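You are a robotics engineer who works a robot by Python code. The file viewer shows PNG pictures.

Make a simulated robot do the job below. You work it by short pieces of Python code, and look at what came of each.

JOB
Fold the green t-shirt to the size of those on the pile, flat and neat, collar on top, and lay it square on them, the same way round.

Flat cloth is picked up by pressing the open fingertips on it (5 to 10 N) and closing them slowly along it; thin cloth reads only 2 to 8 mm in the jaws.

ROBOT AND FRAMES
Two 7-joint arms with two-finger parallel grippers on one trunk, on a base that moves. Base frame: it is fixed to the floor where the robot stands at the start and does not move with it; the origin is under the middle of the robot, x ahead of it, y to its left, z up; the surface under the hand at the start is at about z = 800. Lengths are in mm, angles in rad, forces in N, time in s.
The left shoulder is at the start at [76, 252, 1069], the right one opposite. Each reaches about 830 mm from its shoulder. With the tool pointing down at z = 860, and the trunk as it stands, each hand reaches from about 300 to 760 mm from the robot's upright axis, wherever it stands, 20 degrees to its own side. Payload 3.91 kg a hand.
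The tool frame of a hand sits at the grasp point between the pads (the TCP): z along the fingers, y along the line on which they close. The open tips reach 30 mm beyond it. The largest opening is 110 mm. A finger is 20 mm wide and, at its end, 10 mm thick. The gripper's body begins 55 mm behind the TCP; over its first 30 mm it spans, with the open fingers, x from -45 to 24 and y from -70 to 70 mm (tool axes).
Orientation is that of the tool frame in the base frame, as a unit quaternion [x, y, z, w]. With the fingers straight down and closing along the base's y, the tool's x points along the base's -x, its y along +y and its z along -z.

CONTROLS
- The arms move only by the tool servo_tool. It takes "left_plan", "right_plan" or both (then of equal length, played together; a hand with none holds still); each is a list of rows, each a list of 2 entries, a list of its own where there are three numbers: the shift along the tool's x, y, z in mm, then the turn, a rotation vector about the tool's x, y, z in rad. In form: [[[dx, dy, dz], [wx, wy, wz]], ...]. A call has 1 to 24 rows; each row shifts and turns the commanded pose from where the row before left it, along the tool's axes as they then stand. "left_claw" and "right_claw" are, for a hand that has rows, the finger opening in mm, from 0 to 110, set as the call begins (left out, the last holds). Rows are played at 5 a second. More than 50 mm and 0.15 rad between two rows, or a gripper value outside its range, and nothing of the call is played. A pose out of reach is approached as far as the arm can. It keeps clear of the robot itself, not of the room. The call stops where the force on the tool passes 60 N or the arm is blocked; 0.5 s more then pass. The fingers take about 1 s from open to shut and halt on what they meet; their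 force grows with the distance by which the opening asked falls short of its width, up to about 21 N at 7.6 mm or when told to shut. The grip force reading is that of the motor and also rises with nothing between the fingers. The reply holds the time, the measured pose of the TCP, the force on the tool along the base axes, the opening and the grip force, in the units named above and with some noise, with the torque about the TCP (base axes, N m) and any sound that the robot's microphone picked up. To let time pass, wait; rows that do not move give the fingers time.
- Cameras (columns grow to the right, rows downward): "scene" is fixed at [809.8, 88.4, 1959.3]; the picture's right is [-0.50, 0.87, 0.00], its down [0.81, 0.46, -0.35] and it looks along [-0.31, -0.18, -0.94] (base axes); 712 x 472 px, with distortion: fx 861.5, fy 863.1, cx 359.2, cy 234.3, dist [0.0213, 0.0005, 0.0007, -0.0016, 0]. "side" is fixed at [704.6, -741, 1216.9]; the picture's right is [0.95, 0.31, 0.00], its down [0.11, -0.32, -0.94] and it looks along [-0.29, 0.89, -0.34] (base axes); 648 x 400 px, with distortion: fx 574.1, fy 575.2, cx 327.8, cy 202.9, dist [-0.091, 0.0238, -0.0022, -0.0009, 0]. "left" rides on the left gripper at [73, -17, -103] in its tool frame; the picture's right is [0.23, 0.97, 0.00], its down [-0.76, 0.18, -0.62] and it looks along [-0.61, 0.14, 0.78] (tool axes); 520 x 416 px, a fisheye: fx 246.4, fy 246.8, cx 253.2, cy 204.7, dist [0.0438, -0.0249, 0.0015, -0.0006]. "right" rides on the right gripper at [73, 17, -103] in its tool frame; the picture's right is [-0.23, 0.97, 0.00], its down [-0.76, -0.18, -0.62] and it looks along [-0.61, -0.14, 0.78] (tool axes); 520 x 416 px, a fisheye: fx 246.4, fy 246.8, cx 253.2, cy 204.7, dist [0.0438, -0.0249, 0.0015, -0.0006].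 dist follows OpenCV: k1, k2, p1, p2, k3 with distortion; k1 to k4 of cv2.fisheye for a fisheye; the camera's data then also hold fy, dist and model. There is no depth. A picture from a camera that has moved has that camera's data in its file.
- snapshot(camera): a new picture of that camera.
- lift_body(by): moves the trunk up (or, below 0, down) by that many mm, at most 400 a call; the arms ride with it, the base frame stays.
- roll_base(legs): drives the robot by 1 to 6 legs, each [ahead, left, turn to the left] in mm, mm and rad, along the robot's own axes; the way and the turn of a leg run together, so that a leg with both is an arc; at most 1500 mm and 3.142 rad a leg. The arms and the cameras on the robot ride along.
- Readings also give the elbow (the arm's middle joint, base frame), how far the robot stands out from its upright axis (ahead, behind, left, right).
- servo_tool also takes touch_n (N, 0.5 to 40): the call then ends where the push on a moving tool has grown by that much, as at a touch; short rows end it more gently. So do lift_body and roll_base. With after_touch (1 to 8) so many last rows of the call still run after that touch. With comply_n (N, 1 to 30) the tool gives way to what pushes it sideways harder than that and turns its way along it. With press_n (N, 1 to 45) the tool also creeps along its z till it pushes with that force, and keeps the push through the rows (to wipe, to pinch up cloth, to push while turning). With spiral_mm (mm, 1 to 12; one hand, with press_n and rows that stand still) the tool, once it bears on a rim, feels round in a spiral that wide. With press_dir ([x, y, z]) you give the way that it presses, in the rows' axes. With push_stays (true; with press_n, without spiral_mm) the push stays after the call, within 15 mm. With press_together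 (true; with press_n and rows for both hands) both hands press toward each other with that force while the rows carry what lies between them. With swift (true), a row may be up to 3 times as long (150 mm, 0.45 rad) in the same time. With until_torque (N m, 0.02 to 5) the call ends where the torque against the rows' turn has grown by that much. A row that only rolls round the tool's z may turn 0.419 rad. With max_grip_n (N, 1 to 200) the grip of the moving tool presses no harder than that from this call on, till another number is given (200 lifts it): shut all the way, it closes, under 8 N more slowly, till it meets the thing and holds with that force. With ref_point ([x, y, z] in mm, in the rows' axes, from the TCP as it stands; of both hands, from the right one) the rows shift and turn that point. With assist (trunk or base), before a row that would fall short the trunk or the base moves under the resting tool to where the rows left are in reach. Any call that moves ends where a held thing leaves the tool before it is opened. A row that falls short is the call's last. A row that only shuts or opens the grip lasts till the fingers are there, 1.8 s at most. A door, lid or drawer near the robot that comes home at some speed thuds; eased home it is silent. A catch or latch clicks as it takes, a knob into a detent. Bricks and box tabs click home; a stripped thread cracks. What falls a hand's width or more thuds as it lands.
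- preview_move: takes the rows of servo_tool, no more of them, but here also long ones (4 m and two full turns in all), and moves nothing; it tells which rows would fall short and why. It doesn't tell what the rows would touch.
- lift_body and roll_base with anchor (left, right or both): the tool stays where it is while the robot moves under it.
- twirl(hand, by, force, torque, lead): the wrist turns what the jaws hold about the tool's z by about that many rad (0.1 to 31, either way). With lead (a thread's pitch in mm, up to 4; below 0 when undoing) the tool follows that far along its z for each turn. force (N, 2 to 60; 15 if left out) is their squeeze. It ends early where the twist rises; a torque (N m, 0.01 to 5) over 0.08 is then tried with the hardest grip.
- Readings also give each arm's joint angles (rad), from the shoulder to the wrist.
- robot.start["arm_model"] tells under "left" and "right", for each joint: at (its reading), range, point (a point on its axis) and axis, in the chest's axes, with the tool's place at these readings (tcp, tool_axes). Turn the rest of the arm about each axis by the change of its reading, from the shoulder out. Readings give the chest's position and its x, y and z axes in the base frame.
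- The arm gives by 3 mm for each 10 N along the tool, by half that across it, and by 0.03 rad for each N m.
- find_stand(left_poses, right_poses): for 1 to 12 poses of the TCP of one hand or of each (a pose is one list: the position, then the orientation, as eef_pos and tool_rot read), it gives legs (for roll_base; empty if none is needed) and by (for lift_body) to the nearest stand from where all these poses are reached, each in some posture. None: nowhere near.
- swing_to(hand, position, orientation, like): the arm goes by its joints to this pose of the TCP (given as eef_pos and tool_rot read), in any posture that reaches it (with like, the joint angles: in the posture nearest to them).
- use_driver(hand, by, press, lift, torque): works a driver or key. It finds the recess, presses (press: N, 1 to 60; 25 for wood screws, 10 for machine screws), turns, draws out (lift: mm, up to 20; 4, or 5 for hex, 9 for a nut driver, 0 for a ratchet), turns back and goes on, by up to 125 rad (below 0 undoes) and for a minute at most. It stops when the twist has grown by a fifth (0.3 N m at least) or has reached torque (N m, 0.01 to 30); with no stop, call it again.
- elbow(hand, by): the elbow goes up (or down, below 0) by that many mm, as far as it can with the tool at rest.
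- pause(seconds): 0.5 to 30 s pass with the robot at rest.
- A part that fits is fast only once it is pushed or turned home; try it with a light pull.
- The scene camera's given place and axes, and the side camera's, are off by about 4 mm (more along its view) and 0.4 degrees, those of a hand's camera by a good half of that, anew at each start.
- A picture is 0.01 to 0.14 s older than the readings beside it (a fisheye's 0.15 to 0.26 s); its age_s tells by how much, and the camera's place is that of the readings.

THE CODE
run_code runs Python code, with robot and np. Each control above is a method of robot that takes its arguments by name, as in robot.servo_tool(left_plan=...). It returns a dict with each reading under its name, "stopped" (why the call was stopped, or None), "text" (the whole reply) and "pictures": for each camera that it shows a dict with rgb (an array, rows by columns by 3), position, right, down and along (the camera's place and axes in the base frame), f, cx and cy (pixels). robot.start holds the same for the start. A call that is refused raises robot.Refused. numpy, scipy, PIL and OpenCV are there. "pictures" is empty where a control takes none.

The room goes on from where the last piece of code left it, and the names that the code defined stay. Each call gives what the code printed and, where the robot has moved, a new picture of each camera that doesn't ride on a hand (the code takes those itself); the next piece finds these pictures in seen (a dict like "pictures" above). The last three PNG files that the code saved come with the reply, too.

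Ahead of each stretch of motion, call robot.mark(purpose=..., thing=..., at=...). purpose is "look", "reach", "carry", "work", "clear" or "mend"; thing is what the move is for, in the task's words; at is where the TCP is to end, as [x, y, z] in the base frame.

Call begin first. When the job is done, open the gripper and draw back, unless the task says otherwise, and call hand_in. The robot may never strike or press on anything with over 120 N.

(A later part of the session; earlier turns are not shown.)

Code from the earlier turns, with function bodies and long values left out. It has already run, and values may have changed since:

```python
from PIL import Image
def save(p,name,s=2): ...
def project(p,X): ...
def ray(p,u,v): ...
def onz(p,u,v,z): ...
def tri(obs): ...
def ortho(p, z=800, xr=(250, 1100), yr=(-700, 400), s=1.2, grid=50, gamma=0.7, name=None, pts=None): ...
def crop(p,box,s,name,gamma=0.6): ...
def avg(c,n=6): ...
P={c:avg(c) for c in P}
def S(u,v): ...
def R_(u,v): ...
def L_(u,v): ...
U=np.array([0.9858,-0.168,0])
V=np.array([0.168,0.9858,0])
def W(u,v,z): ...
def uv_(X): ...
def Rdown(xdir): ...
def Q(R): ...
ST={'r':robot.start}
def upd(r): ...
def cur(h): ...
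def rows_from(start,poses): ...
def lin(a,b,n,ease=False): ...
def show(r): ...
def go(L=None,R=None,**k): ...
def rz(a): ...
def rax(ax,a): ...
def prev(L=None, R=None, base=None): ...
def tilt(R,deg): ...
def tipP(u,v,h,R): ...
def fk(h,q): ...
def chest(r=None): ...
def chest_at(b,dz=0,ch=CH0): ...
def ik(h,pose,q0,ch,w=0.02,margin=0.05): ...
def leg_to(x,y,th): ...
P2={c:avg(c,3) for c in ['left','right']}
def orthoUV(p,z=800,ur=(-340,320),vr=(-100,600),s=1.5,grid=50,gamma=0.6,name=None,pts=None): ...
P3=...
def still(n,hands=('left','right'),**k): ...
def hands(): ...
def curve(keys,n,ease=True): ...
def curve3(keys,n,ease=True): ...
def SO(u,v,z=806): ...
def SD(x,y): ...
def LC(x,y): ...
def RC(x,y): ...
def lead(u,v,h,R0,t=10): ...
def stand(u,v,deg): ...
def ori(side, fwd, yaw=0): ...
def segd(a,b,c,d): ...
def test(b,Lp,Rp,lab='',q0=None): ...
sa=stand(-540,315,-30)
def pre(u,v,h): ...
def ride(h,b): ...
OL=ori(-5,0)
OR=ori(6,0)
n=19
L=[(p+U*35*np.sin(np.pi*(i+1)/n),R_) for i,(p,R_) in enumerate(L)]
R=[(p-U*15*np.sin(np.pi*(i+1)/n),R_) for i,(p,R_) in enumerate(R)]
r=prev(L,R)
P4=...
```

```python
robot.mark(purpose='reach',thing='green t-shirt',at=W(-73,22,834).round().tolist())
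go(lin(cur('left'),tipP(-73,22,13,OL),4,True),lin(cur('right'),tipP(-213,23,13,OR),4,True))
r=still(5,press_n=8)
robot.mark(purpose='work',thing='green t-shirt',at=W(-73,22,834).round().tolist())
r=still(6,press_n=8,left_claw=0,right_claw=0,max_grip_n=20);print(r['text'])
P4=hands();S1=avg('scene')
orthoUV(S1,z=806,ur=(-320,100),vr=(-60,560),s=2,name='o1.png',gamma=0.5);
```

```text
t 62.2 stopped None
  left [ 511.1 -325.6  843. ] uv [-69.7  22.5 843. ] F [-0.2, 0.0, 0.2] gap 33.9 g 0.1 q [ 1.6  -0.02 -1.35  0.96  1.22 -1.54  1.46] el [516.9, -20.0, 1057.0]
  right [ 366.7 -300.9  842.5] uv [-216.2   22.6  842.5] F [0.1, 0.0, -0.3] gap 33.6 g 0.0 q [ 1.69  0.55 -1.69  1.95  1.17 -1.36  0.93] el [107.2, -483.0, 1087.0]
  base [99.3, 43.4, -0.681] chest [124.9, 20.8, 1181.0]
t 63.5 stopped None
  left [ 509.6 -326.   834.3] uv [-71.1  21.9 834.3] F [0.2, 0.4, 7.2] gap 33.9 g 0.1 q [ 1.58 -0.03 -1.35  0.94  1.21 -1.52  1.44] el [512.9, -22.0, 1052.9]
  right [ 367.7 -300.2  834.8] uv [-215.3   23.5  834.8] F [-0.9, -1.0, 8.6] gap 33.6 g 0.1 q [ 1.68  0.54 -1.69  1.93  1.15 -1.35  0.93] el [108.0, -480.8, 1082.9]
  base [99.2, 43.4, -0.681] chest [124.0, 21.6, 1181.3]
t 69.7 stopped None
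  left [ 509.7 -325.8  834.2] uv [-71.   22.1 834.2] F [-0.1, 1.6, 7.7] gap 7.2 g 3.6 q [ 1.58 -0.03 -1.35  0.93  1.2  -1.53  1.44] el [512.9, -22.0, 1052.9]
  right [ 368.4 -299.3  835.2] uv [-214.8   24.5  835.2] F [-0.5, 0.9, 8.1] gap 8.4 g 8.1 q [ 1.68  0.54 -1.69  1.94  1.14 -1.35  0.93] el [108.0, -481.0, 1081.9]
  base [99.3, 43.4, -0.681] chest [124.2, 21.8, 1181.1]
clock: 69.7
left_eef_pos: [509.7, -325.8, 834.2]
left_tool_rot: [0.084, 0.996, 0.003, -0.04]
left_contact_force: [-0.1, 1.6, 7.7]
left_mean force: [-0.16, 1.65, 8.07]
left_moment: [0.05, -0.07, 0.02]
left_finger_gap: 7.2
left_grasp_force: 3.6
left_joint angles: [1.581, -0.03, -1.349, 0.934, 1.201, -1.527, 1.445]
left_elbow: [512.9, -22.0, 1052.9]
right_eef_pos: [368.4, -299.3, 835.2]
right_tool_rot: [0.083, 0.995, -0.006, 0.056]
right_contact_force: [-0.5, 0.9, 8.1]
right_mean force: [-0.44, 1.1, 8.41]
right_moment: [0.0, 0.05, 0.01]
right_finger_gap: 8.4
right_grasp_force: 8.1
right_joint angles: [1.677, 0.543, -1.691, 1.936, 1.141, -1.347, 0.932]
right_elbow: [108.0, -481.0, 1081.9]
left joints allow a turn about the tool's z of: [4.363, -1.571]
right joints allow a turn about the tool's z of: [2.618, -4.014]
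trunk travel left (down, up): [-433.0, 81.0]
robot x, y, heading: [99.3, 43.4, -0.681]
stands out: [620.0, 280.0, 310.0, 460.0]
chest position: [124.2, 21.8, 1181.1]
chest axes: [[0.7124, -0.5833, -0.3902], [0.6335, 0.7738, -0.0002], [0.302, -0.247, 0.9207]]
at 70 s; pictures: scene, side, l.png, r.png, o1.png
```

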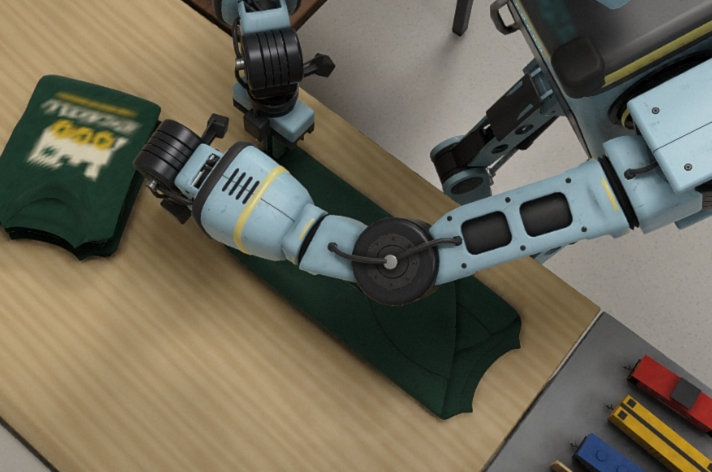

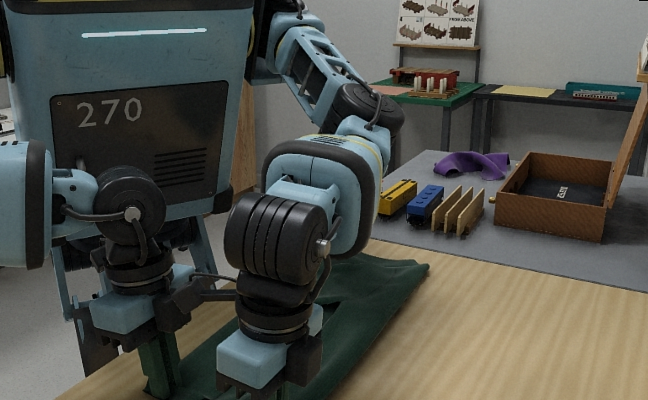

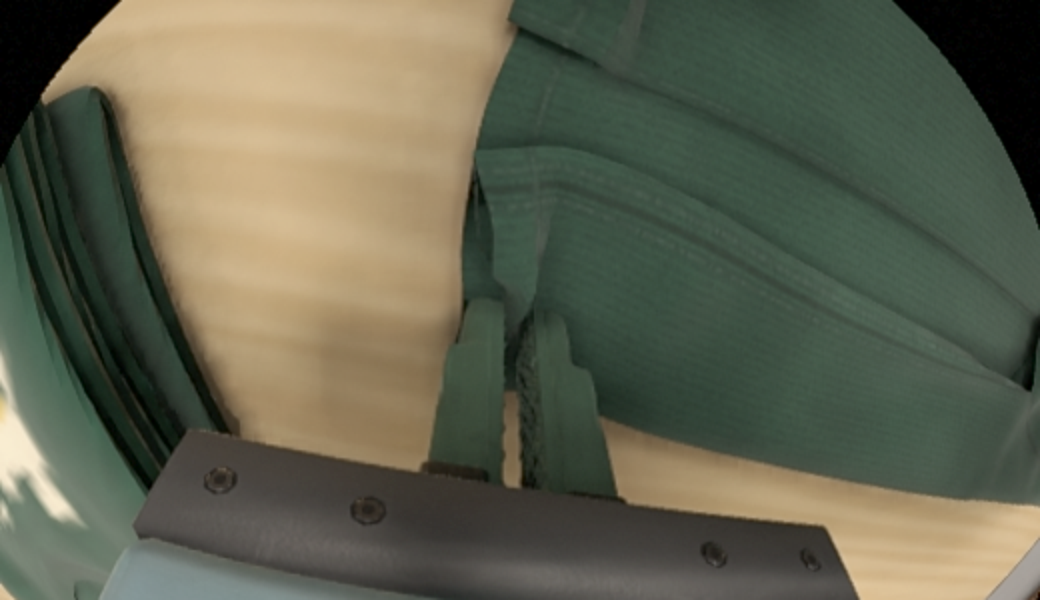

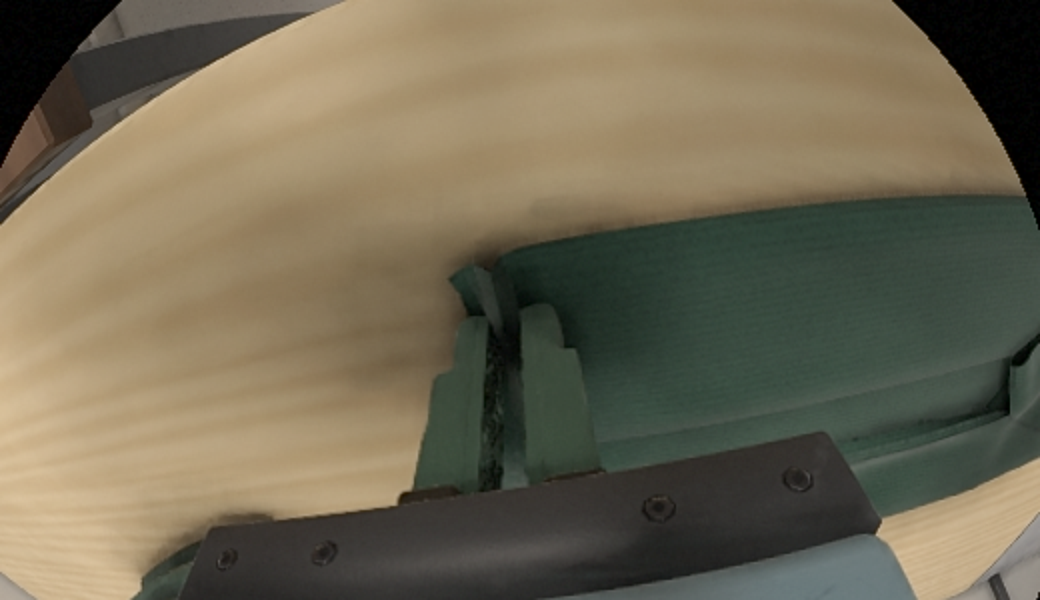

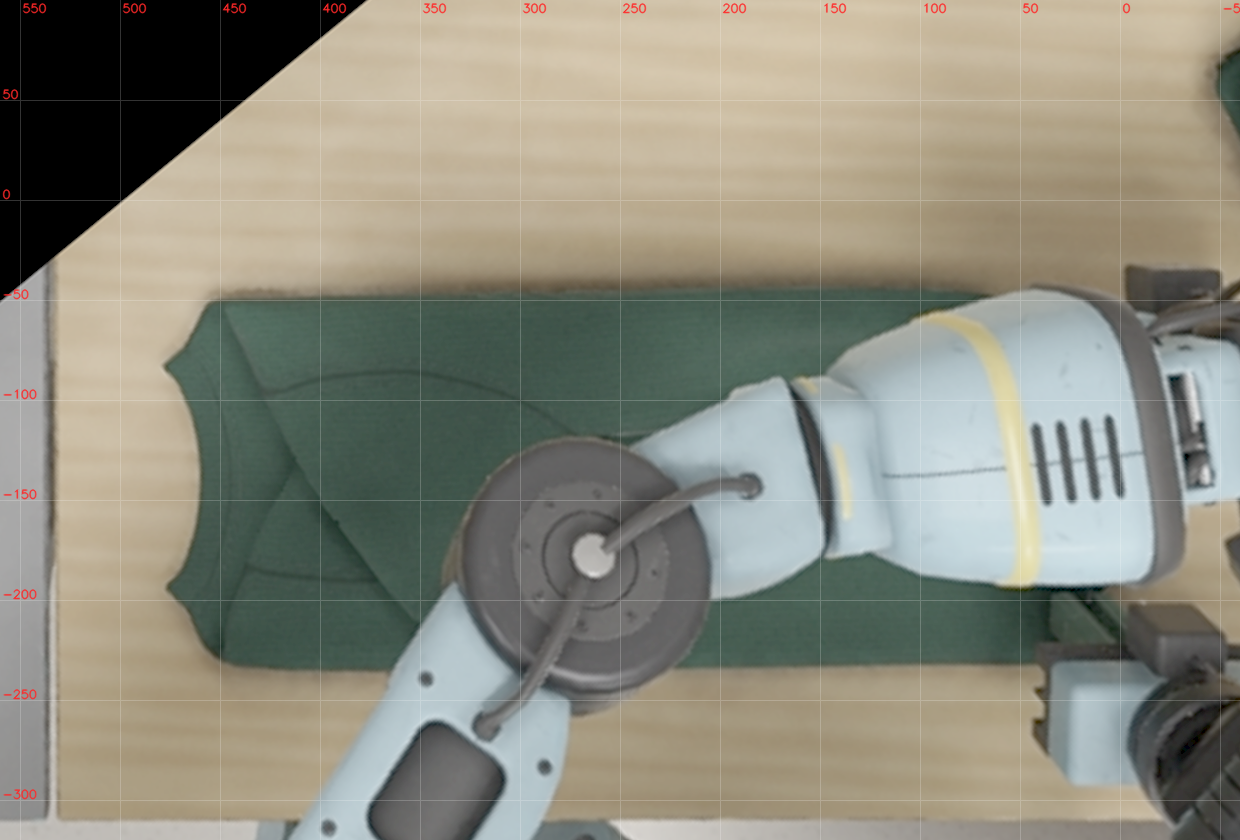

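```python
K=curve([(22,4,0),(30,40,0),(62,95,-3),(105,128,-6),(135,138,-8)],9)
L=[tipP(-73,v,h,ori(-5,f)) for v,h,f in K];R=[tipP(-212.5,v+1,h,ori(6,f)) for v,h,f in K]
r=prev(L,R)
if 'short' not in r['text']:
    robot.mark(purpose='work',thing='green t-shirt',at=W(-73,440,855).round().tolist())
    go(L,R,max_grip_n=200);P4=hands()
```

```text
every row is in reach
t 72.0 stopped None
  left [ 531.1 -210.4  963.2] uv [-69.3 139.4 963.2] F [-0.4, 0.3, 0.1] gap 3.6 g 21.1 q [ 1.61  0.44 -1.15  1.7   1.35 -1.7   1.67] el [602.9, 108.1, 1072.9]
  right [ 387.4 -186.6  964.5] uv [-215.   138.8  964.5] F [0.2, 0.4, 0.0] gap 8.1 g 7.8 q [ 1.9   0.19 -1.57  2.01  1.36 -1.7   1.28] el [214.0, -422.1, 1148.0]
  base [99.2, 43.4, -0.681] chest [124.6, 20.3, 1180.5]
at 73 s; pictures: scene, side, l.png, r.png
```

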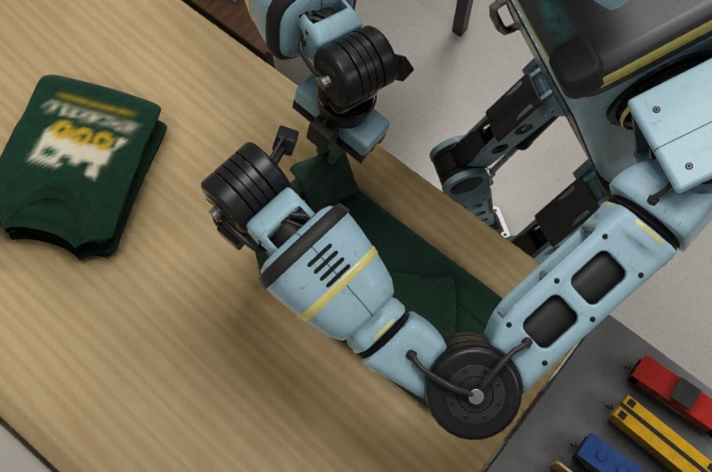

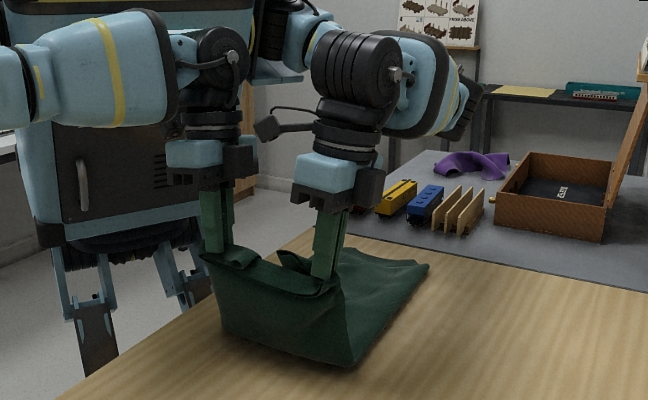

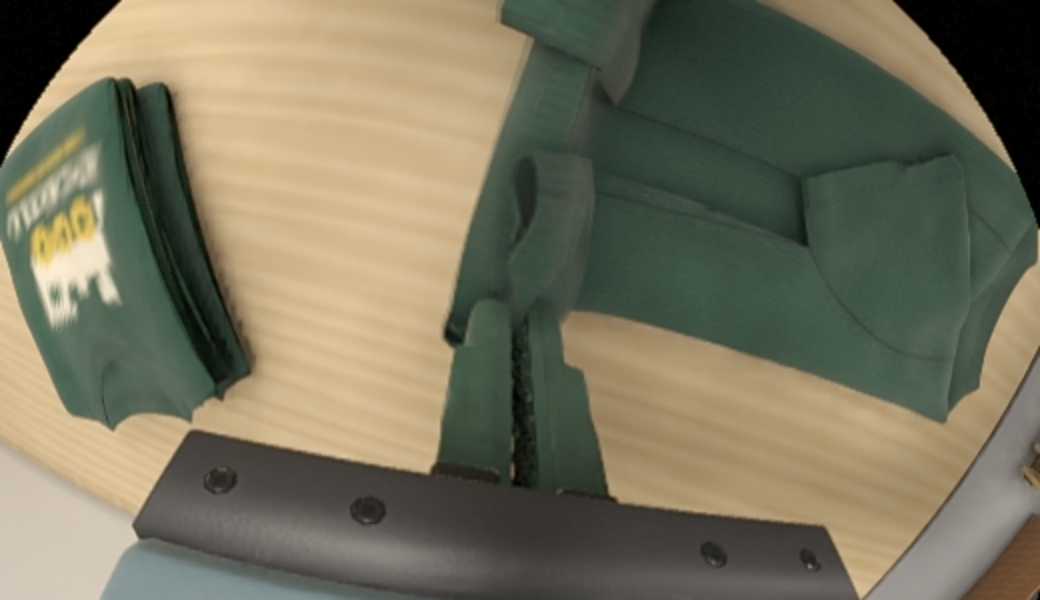

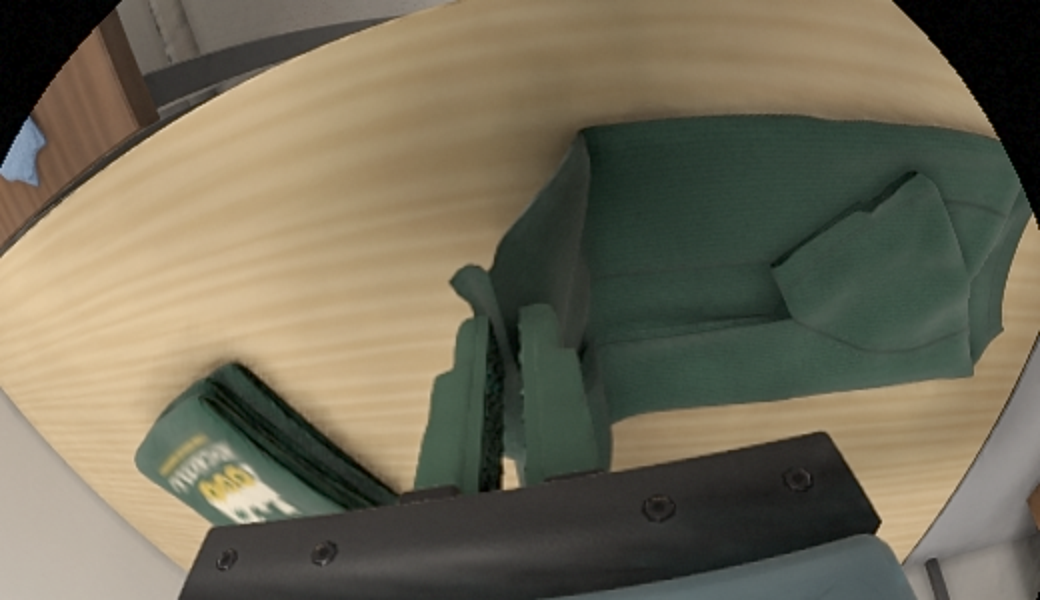

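```python
S2=avg('side',8)
crop(S2,(180,220,440,380),5,'a.png',0.45);crop(P4['left'],(190,0,340,200),5,'b.png',0.45);crop(P4['right'],(200,50,340,250),5,'c.png',0.45)
```

```text
at 73 s; pictures: a.png, b.png, c.png
```

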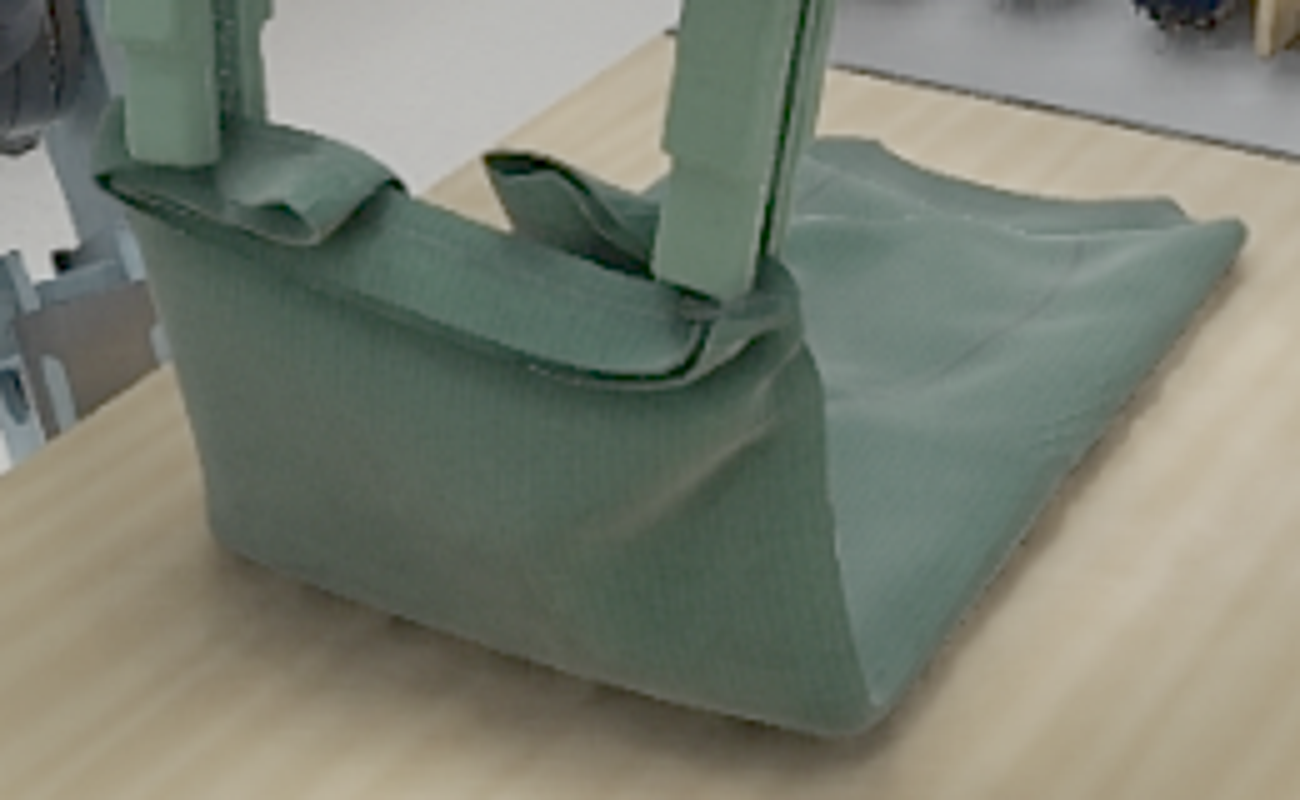

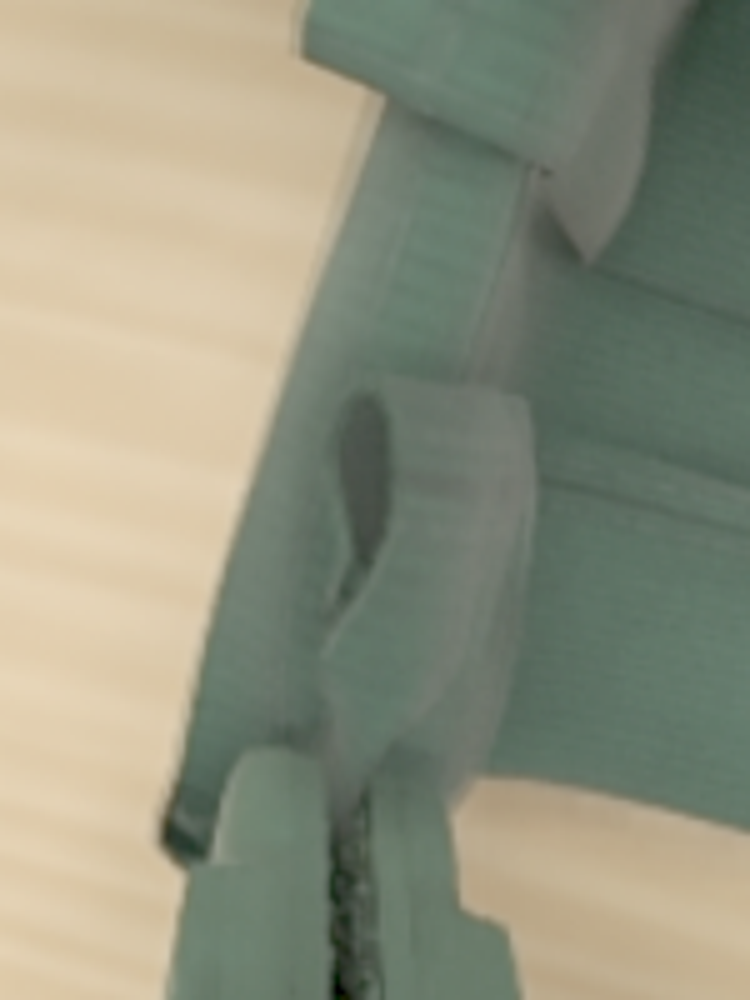

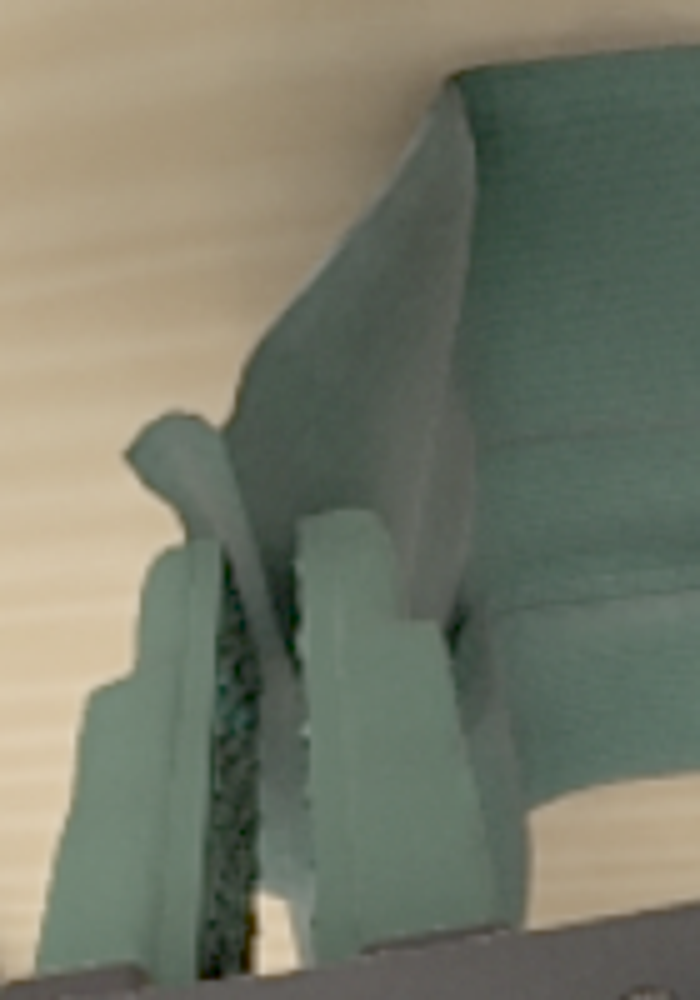

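```python
b=ST['r']['robot x, y, heading'];tgt=np.array([b[0],b[1],0])+215*V
robot.mark(purpose='work',thing='green t-shirt',at=W(-73,440,855).round().tolist())
r=upd(robot.roll_base(legs=[leg_to(tgt[0],tgt[1],b[2])]));show(r)
P4=hands();S2=avg('side',4);crop(S2,(180,180,500,380),4,'a.png',0.45);
```

```text
t 76.3 stopped stopped in leg 1: the robot was blocked (the scanner: something stands in the base's way); the commanded pose is now the measured one
  left [ 538.2 -171.3  963. ] uv [-68.9 179.2 963. ] F [-0.3, -0.1, -0.1] gap 3.6 g 21.2 q [ 1.61  0.44 -1.15  1.7   1.35 -1.7   1.67] el [610.0, 146.1, 1073.3]
  right [ 394.2 -148.7  964.1] uv [-214.6  177.3  964.1] F [0.0, 0.6, -0.1] gap 8.1 g 7.8 q [ 1.9   0.2  -1.57  2.01  1.36 -1.7   1.28] el [221.0, -384.0, 1147.0]
  base [103.1, 81.4, -0.692] chest [132.0, 59.3, 1180.5]
at 76 s; pictures: scene, side, l.png, r.png, a.png
```

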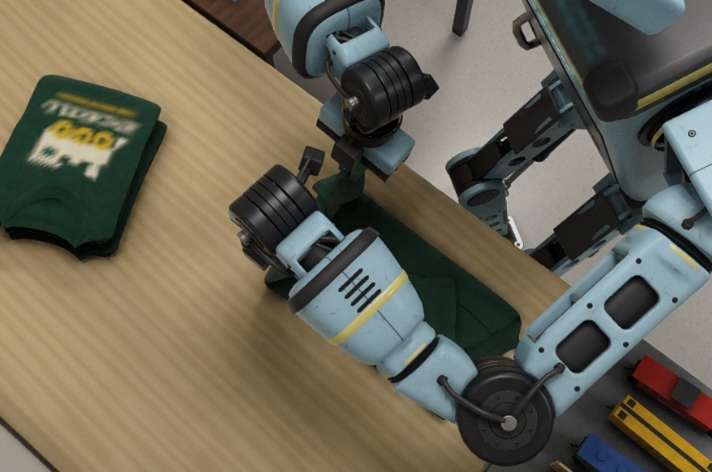

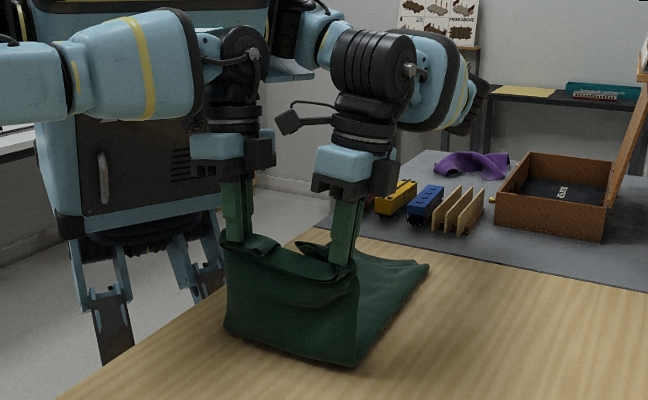

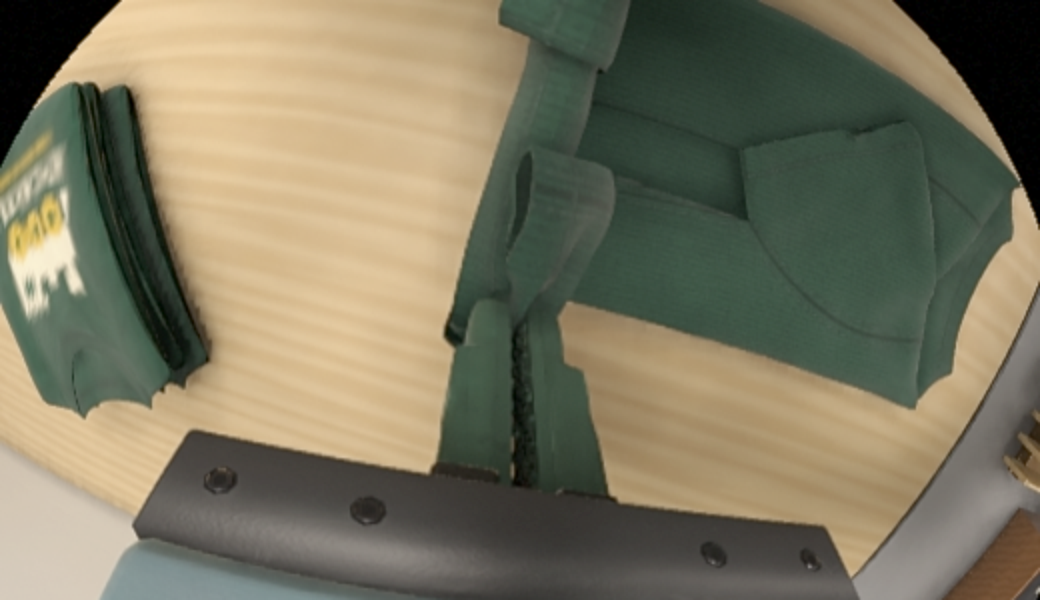

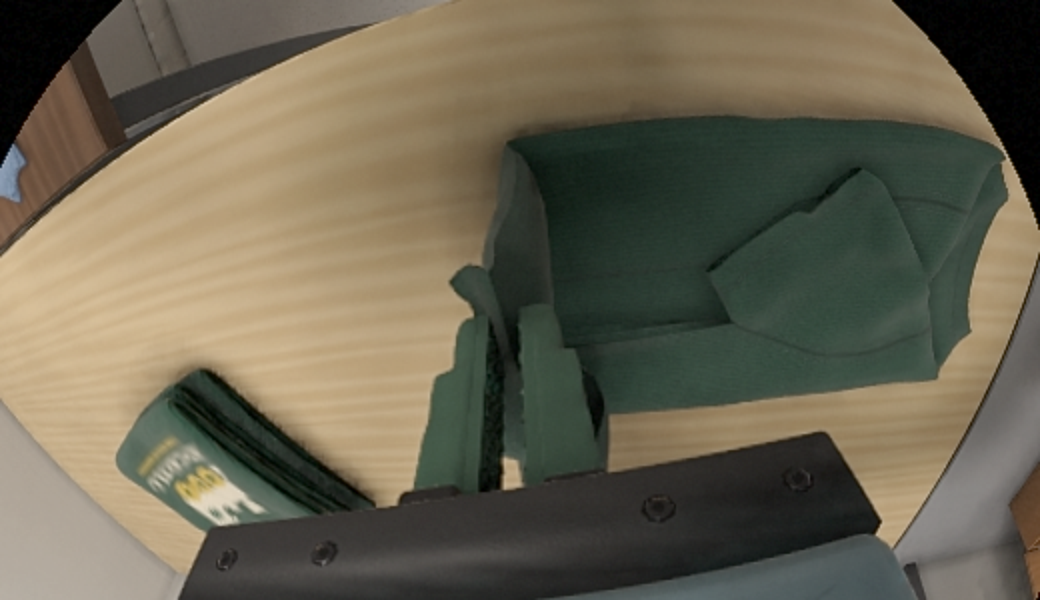

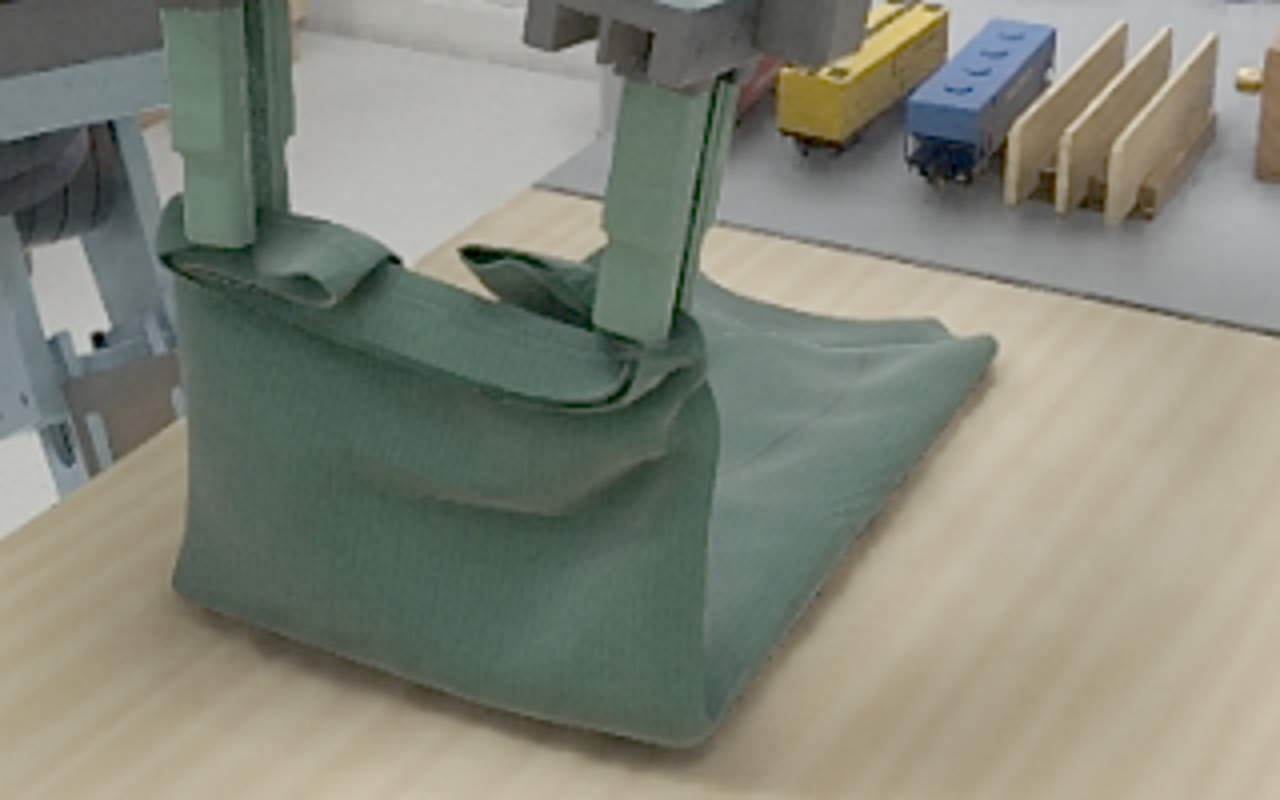

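```python
crop(P['left'],(230,20,380,130),7,'a.png',0.6)
print(uv_(list(ST['r']['robot x, y, heading'][:2])+[0]))
for uv in [(271,64),(285,68),(300,84),(275,72)]:
    print(uv,[uv_(onz(P['left'],*uv,z)) for z in (0,400,760)])
fin=[(179,138,-8),(430,28,-20),(475,25,-10)]
for sub in (fin,fin[1:]):
    r=robot.find_stand(left_poses=[tipP(-73,v,h,ori(-5,f))[0].tolist()+Q(ori(-5,f)) for v,h,f in sub],right_poses=[tipP(-212,v,h,ori(6,f))[0].tolist()+Q(ori(6,f)) for v,h,f in sub]);print(r['text'])
S1=avg('scene');crop(S1,(420,100,712,360),4,'b.png',0.55)
for hd,ub,vb in [(-15,-625,355),(-20,-630,380)]:
    print(hd)
    test(stand(ub,vb,hd),[tipP(-73,179,138,ori(-5,-8))],[tipP(-212,179,138,ori(6,-8))],'A')
    test(stand(ub,vb+145,hd),[tipP(-73,v,h,ori(-5,f)) for v,h,f in [(430,28,-22),(480,25,-10),(250,4,0)]],[tipP(-212,v,h,ori(6,f)) for v,h,f in [(430,28,-22),(480,25,-10),(250,4,0)]],'B')
```

```text
[-540.3  355.2    0. ]
(271, 64) [array([-274.7,  509.9,    0. ]), array([-304. ,  465.9,  400. ]), array([-330.4,  426.2,  760. ])]
(285, 68) [array([-284.3,  576.9,    0. ]), array([-310.4,  510.5,  400. ]), array([-333.9,  450.8,  760. ])]
(300, 84) [array([-244.6,  675.6,    0. ]), array([-284. ,  576.2,  400. ]), array([-319.4,  486.8,  760. ])]
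(275, 72) [array([-247.2,  542.6,    0. ]), array([-285.7,  487.7,  400. ]), array([-320.4,  438.2,  760. ])]
legs: None
by: None
legs: [[-150.0, 150.0, 0.0]]
by: 0.0
-15
A L [ 1.93  0.05 -1.54  1.01  1.65 -1.47  1.21] 0 R [ 2.02  0.38 -1.68  1.92  1.44 -1.57  1.28] 0 fore 163
B L [ 1.68  0.5  -1.55  1.43  1.57 -1.1   1.11] 0 R [ 1.86 -0.12 -1.88  1.54  1.3  -1.64  1.43] 0 fore 163
B L [ 1.74  0.52 -1.62  1.46  1.54 -1.26  1.17] 0 R [ 1.81 -0.12 -1.81  1.53  1.29 -1.51  1.44] 0 fore 164
B L [ 1.71 -0.35 -1.57  0.38  1.46 -1.33  1.  ] 20 R [ 1.82  0.61 -1.84  1.88  1.24 -1.22  1.09] 0 fore 145
-20
A L [ 1.93  0.11 -1.54  1.03  1.65 -1.46  1.25] 0 R [ 2.02  0.33 -1.68  1.84  1.44 -1.56  1.16] 0 fore 166
B L [ 1.68  0.56 -1.55  1.47  1.56 -1.08  1.17] 0 R [ 1.86 -0.15 -1.89  1.49  1.29 -1.61  1.34] 0 fore 167
B L [ 1.74  0.58 -1.62  1.49  1.53 -1.24  1.23] 0 R [ 1.81 -0.15 -1.81  1.49  1.28 -1.49  1.34] 0 fore 168
B L [ 1.72 -0.35 -1.57  0.28  1.49 -1.32  0.98] 19 R [ 1.82  0.54 -1.82  1.76  1.28 -1.22  0.96] 0 fore 143
at 76 s; pictures: scene, side, a.png, b.png
```

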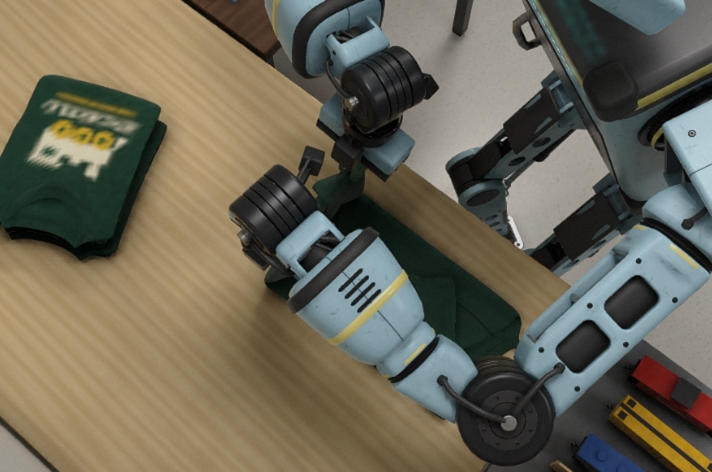

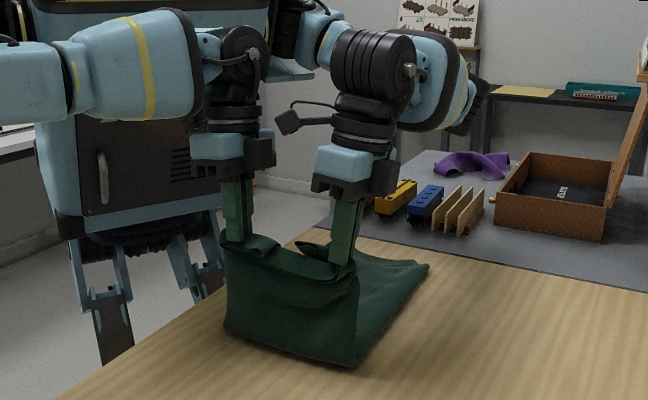

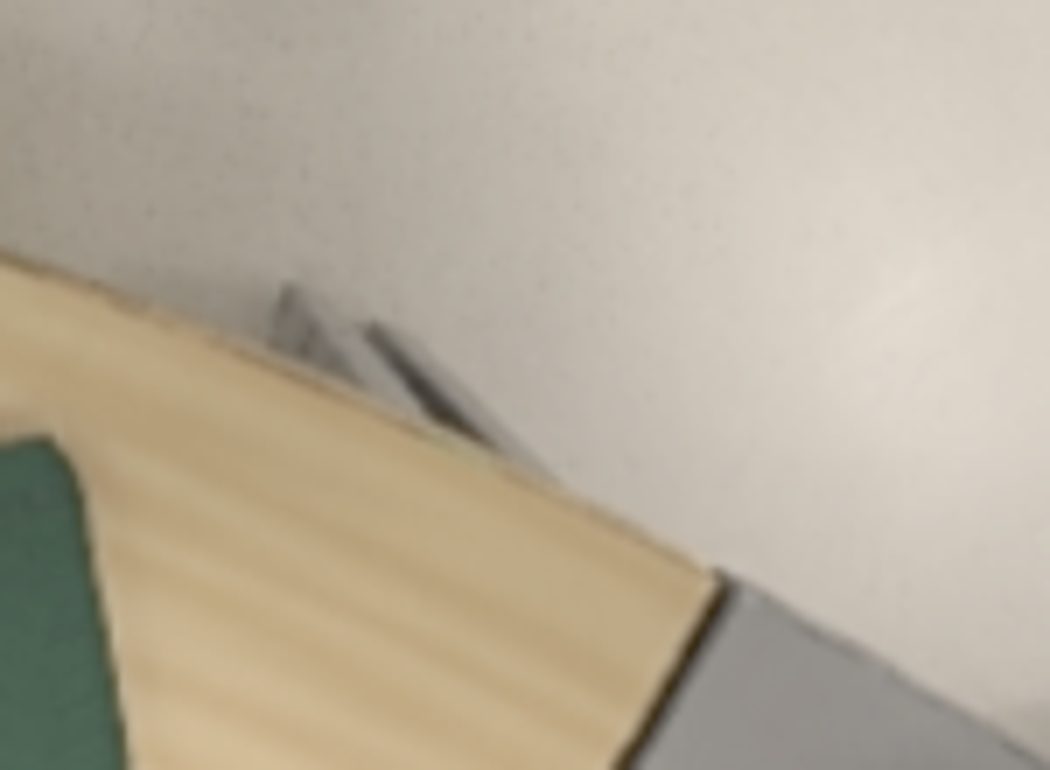

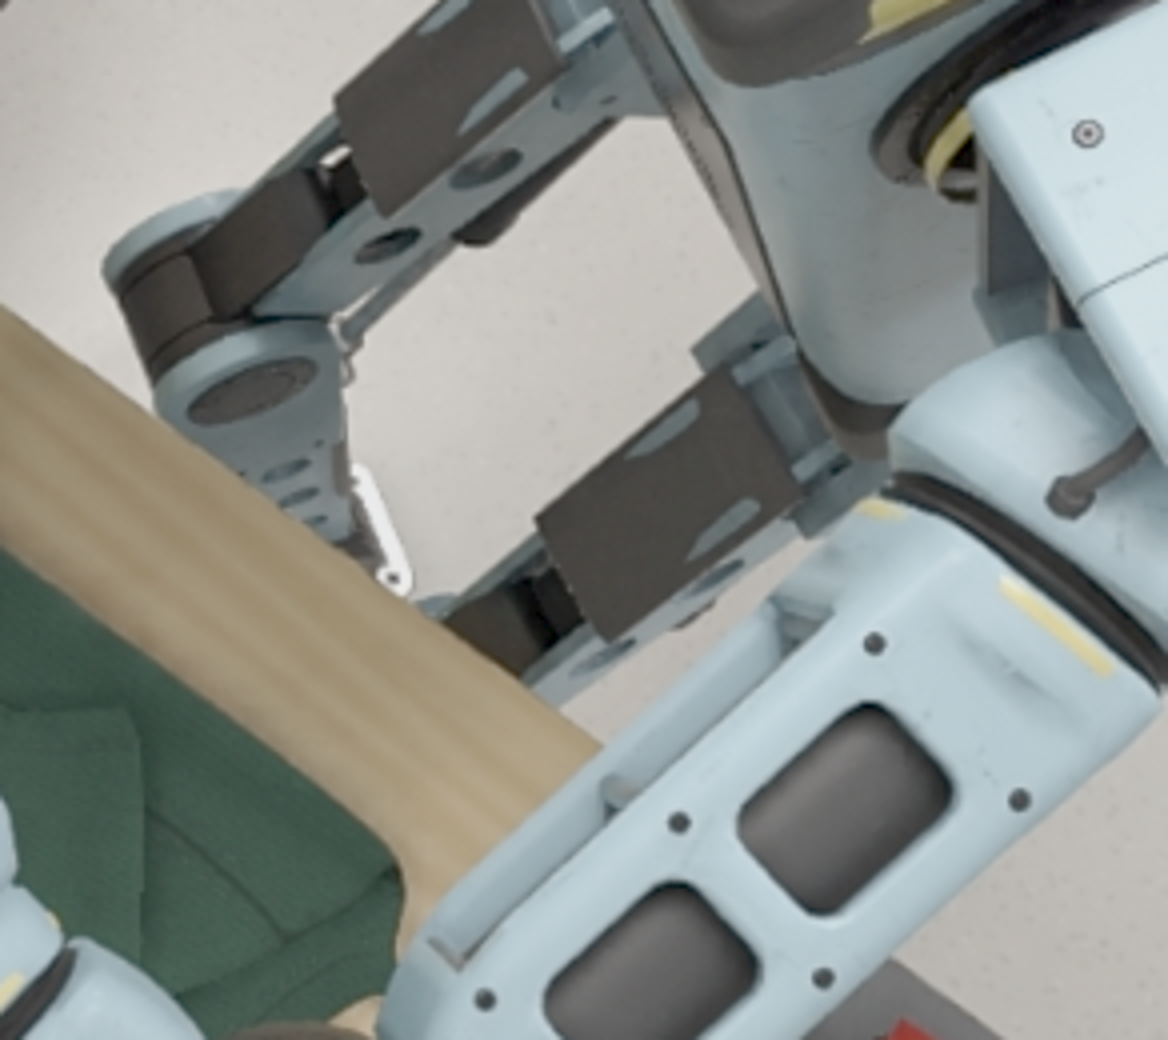

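```python
robot.mark(purpose='mend',thing='green t-shirt',at=ST['r']['left_eef_pos'])
r=upd(robot.roll_base(legs=[leg_to(*stand(-612,400,-24))],anchor='both'));show(r)
if r['stopped'] is None:
    b=ST['r']['robot x, y, heading'];tgt=np.array([b[0],b[1],0])+135*V
    robot.mark(purpose='work',thing='green t-shirt',at=W(-73,440,855).round().tolist())
    r=upd(robot.roll_base(legs=[leg_to(tgt[0],tgt[1],b[2])]));show(r)
P4=hands();S2=avg('side',4);crop(S2,(180,180,500,380),4,'a.png',0.45);
```

```text
t 79.1 stopped None
  left [ 537.6 -172.6  962.9] uv [-69.3 177.8 962.9] F [-0.5, -0.1, -0.2] gap 3.6 g 21.2 q [ 1.72  0.13 -1.18  1.12  1.31 -1.65  1.33] el [505.1, 150.8, 1101.0]
  right [ 394.3 -149.5  964.3] uv [-214.4  176.5  964.3] F [0.1, 0.4, -0.2] gap 8.1 g 7.4 q [ 1.9   0.34 -1.55  1.85  1.35 -1.66  1.08] el [172.9, -348.9, 1149.1]
  base [41.2, 136.0, -0.582] chest [70.8, 117.5, 1180.8]
t 81.3 stopped None
  left [560.5 -39.3 962.9] uv [-69.1 313.  962.9] F [-0.2, 0.0, -0.1] gap 3.6 g 21.0 q [ 1.72  0.13 -1.18  1.12  1.31 -1.65  1.33] el [527.9, 283.2, 1101.0]
  right [417.  -16.5 964.6] uv [-214.4  311.4  964.6] F [0.2, 0.3, -0.3] gap 8.1 g 7.3 q [ 1.9   0.34 -1.55  1.85  1.35 -1.66  1.08] el [195.0, -216.0, 1149.0]
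  base [63.3, 267.1, -0.581] chest [93.3, 250.4, 1180.9]
at 81 s; pictures: scene, side, l.png, r.png, a.png
```

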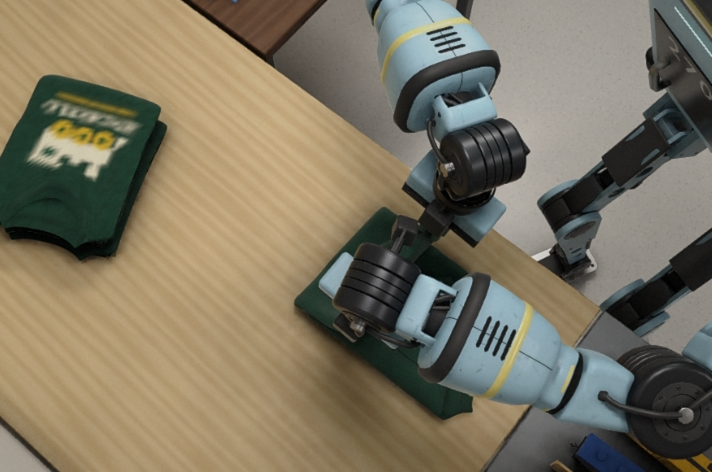

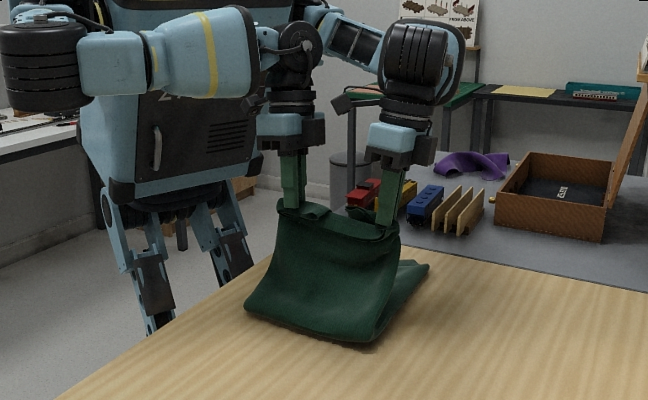

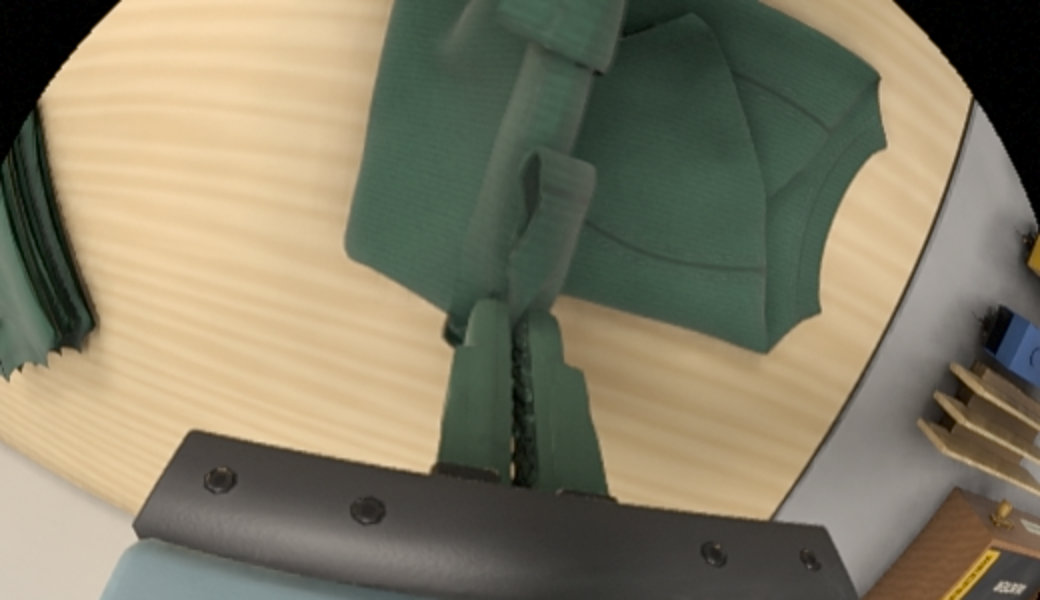

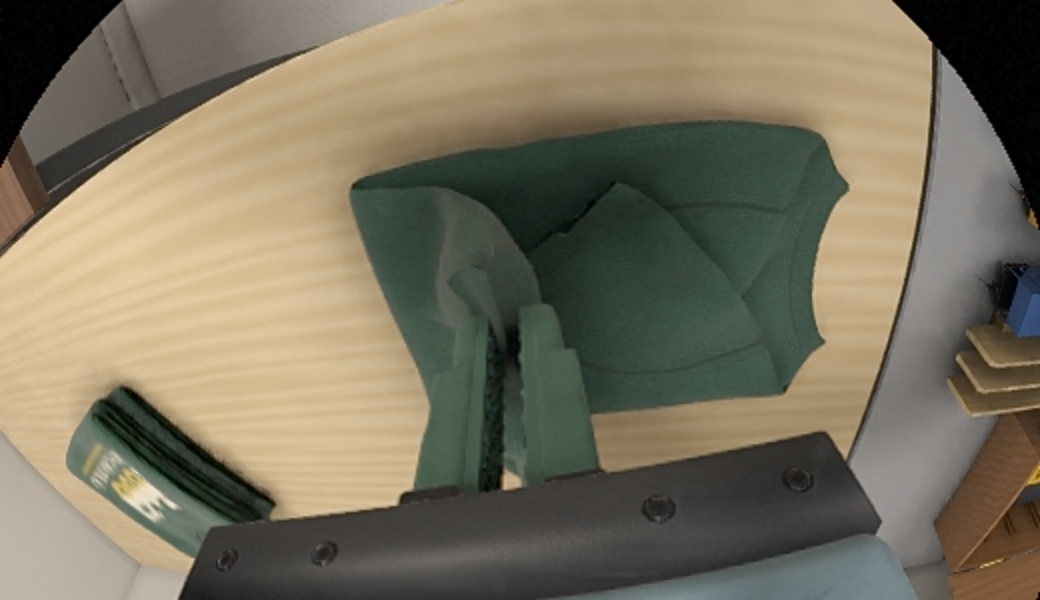

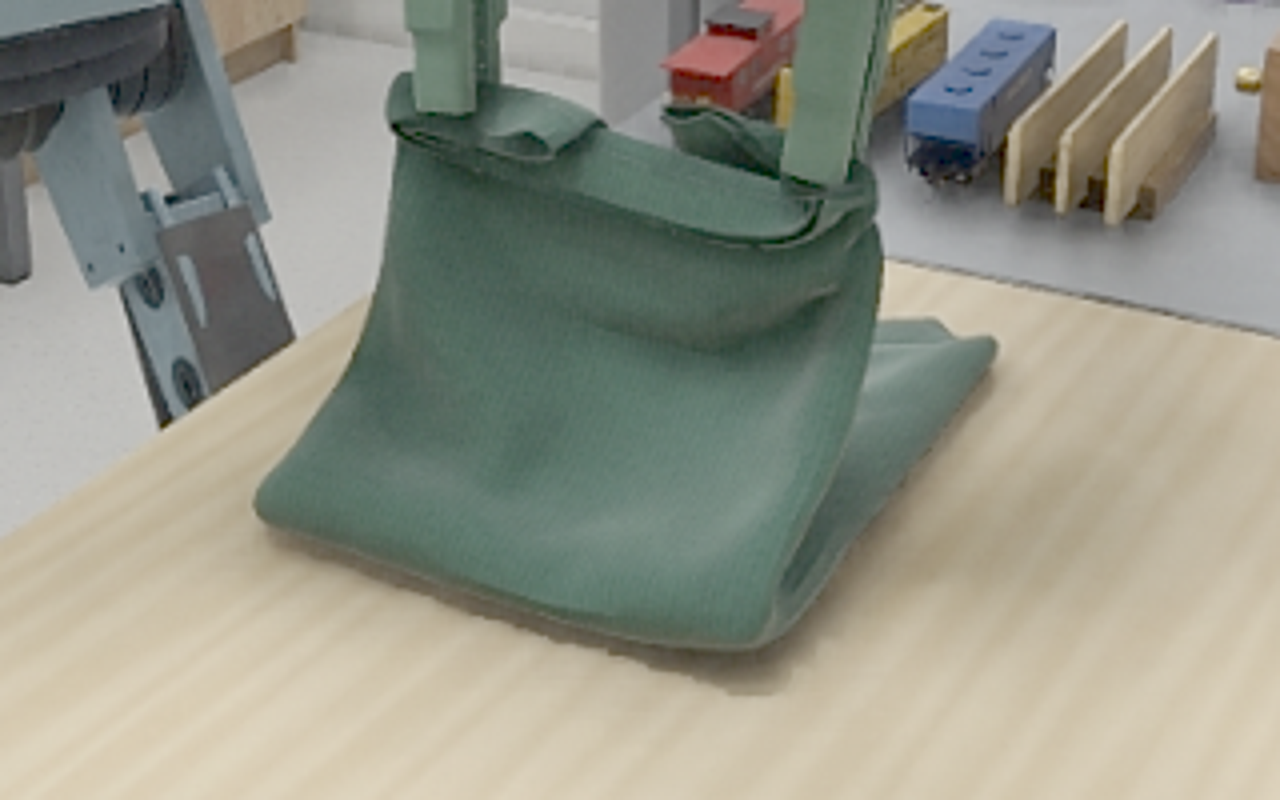

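```python
S1=avg('scene')
orthoUV(S1,z=810,ur=(-300,20),vr=(150,540),s=3,name='o1.png',gamma=0.5)
a=[orthoUV(P4[h],z=806,ur=(-280,0),vr=(180,520),s=2.2) for h in ('left','right')]
Image.fromarray(np.hstack(a)).save('o.png')
```

```text
at 81 s; pictures: o1.png, o.png
```

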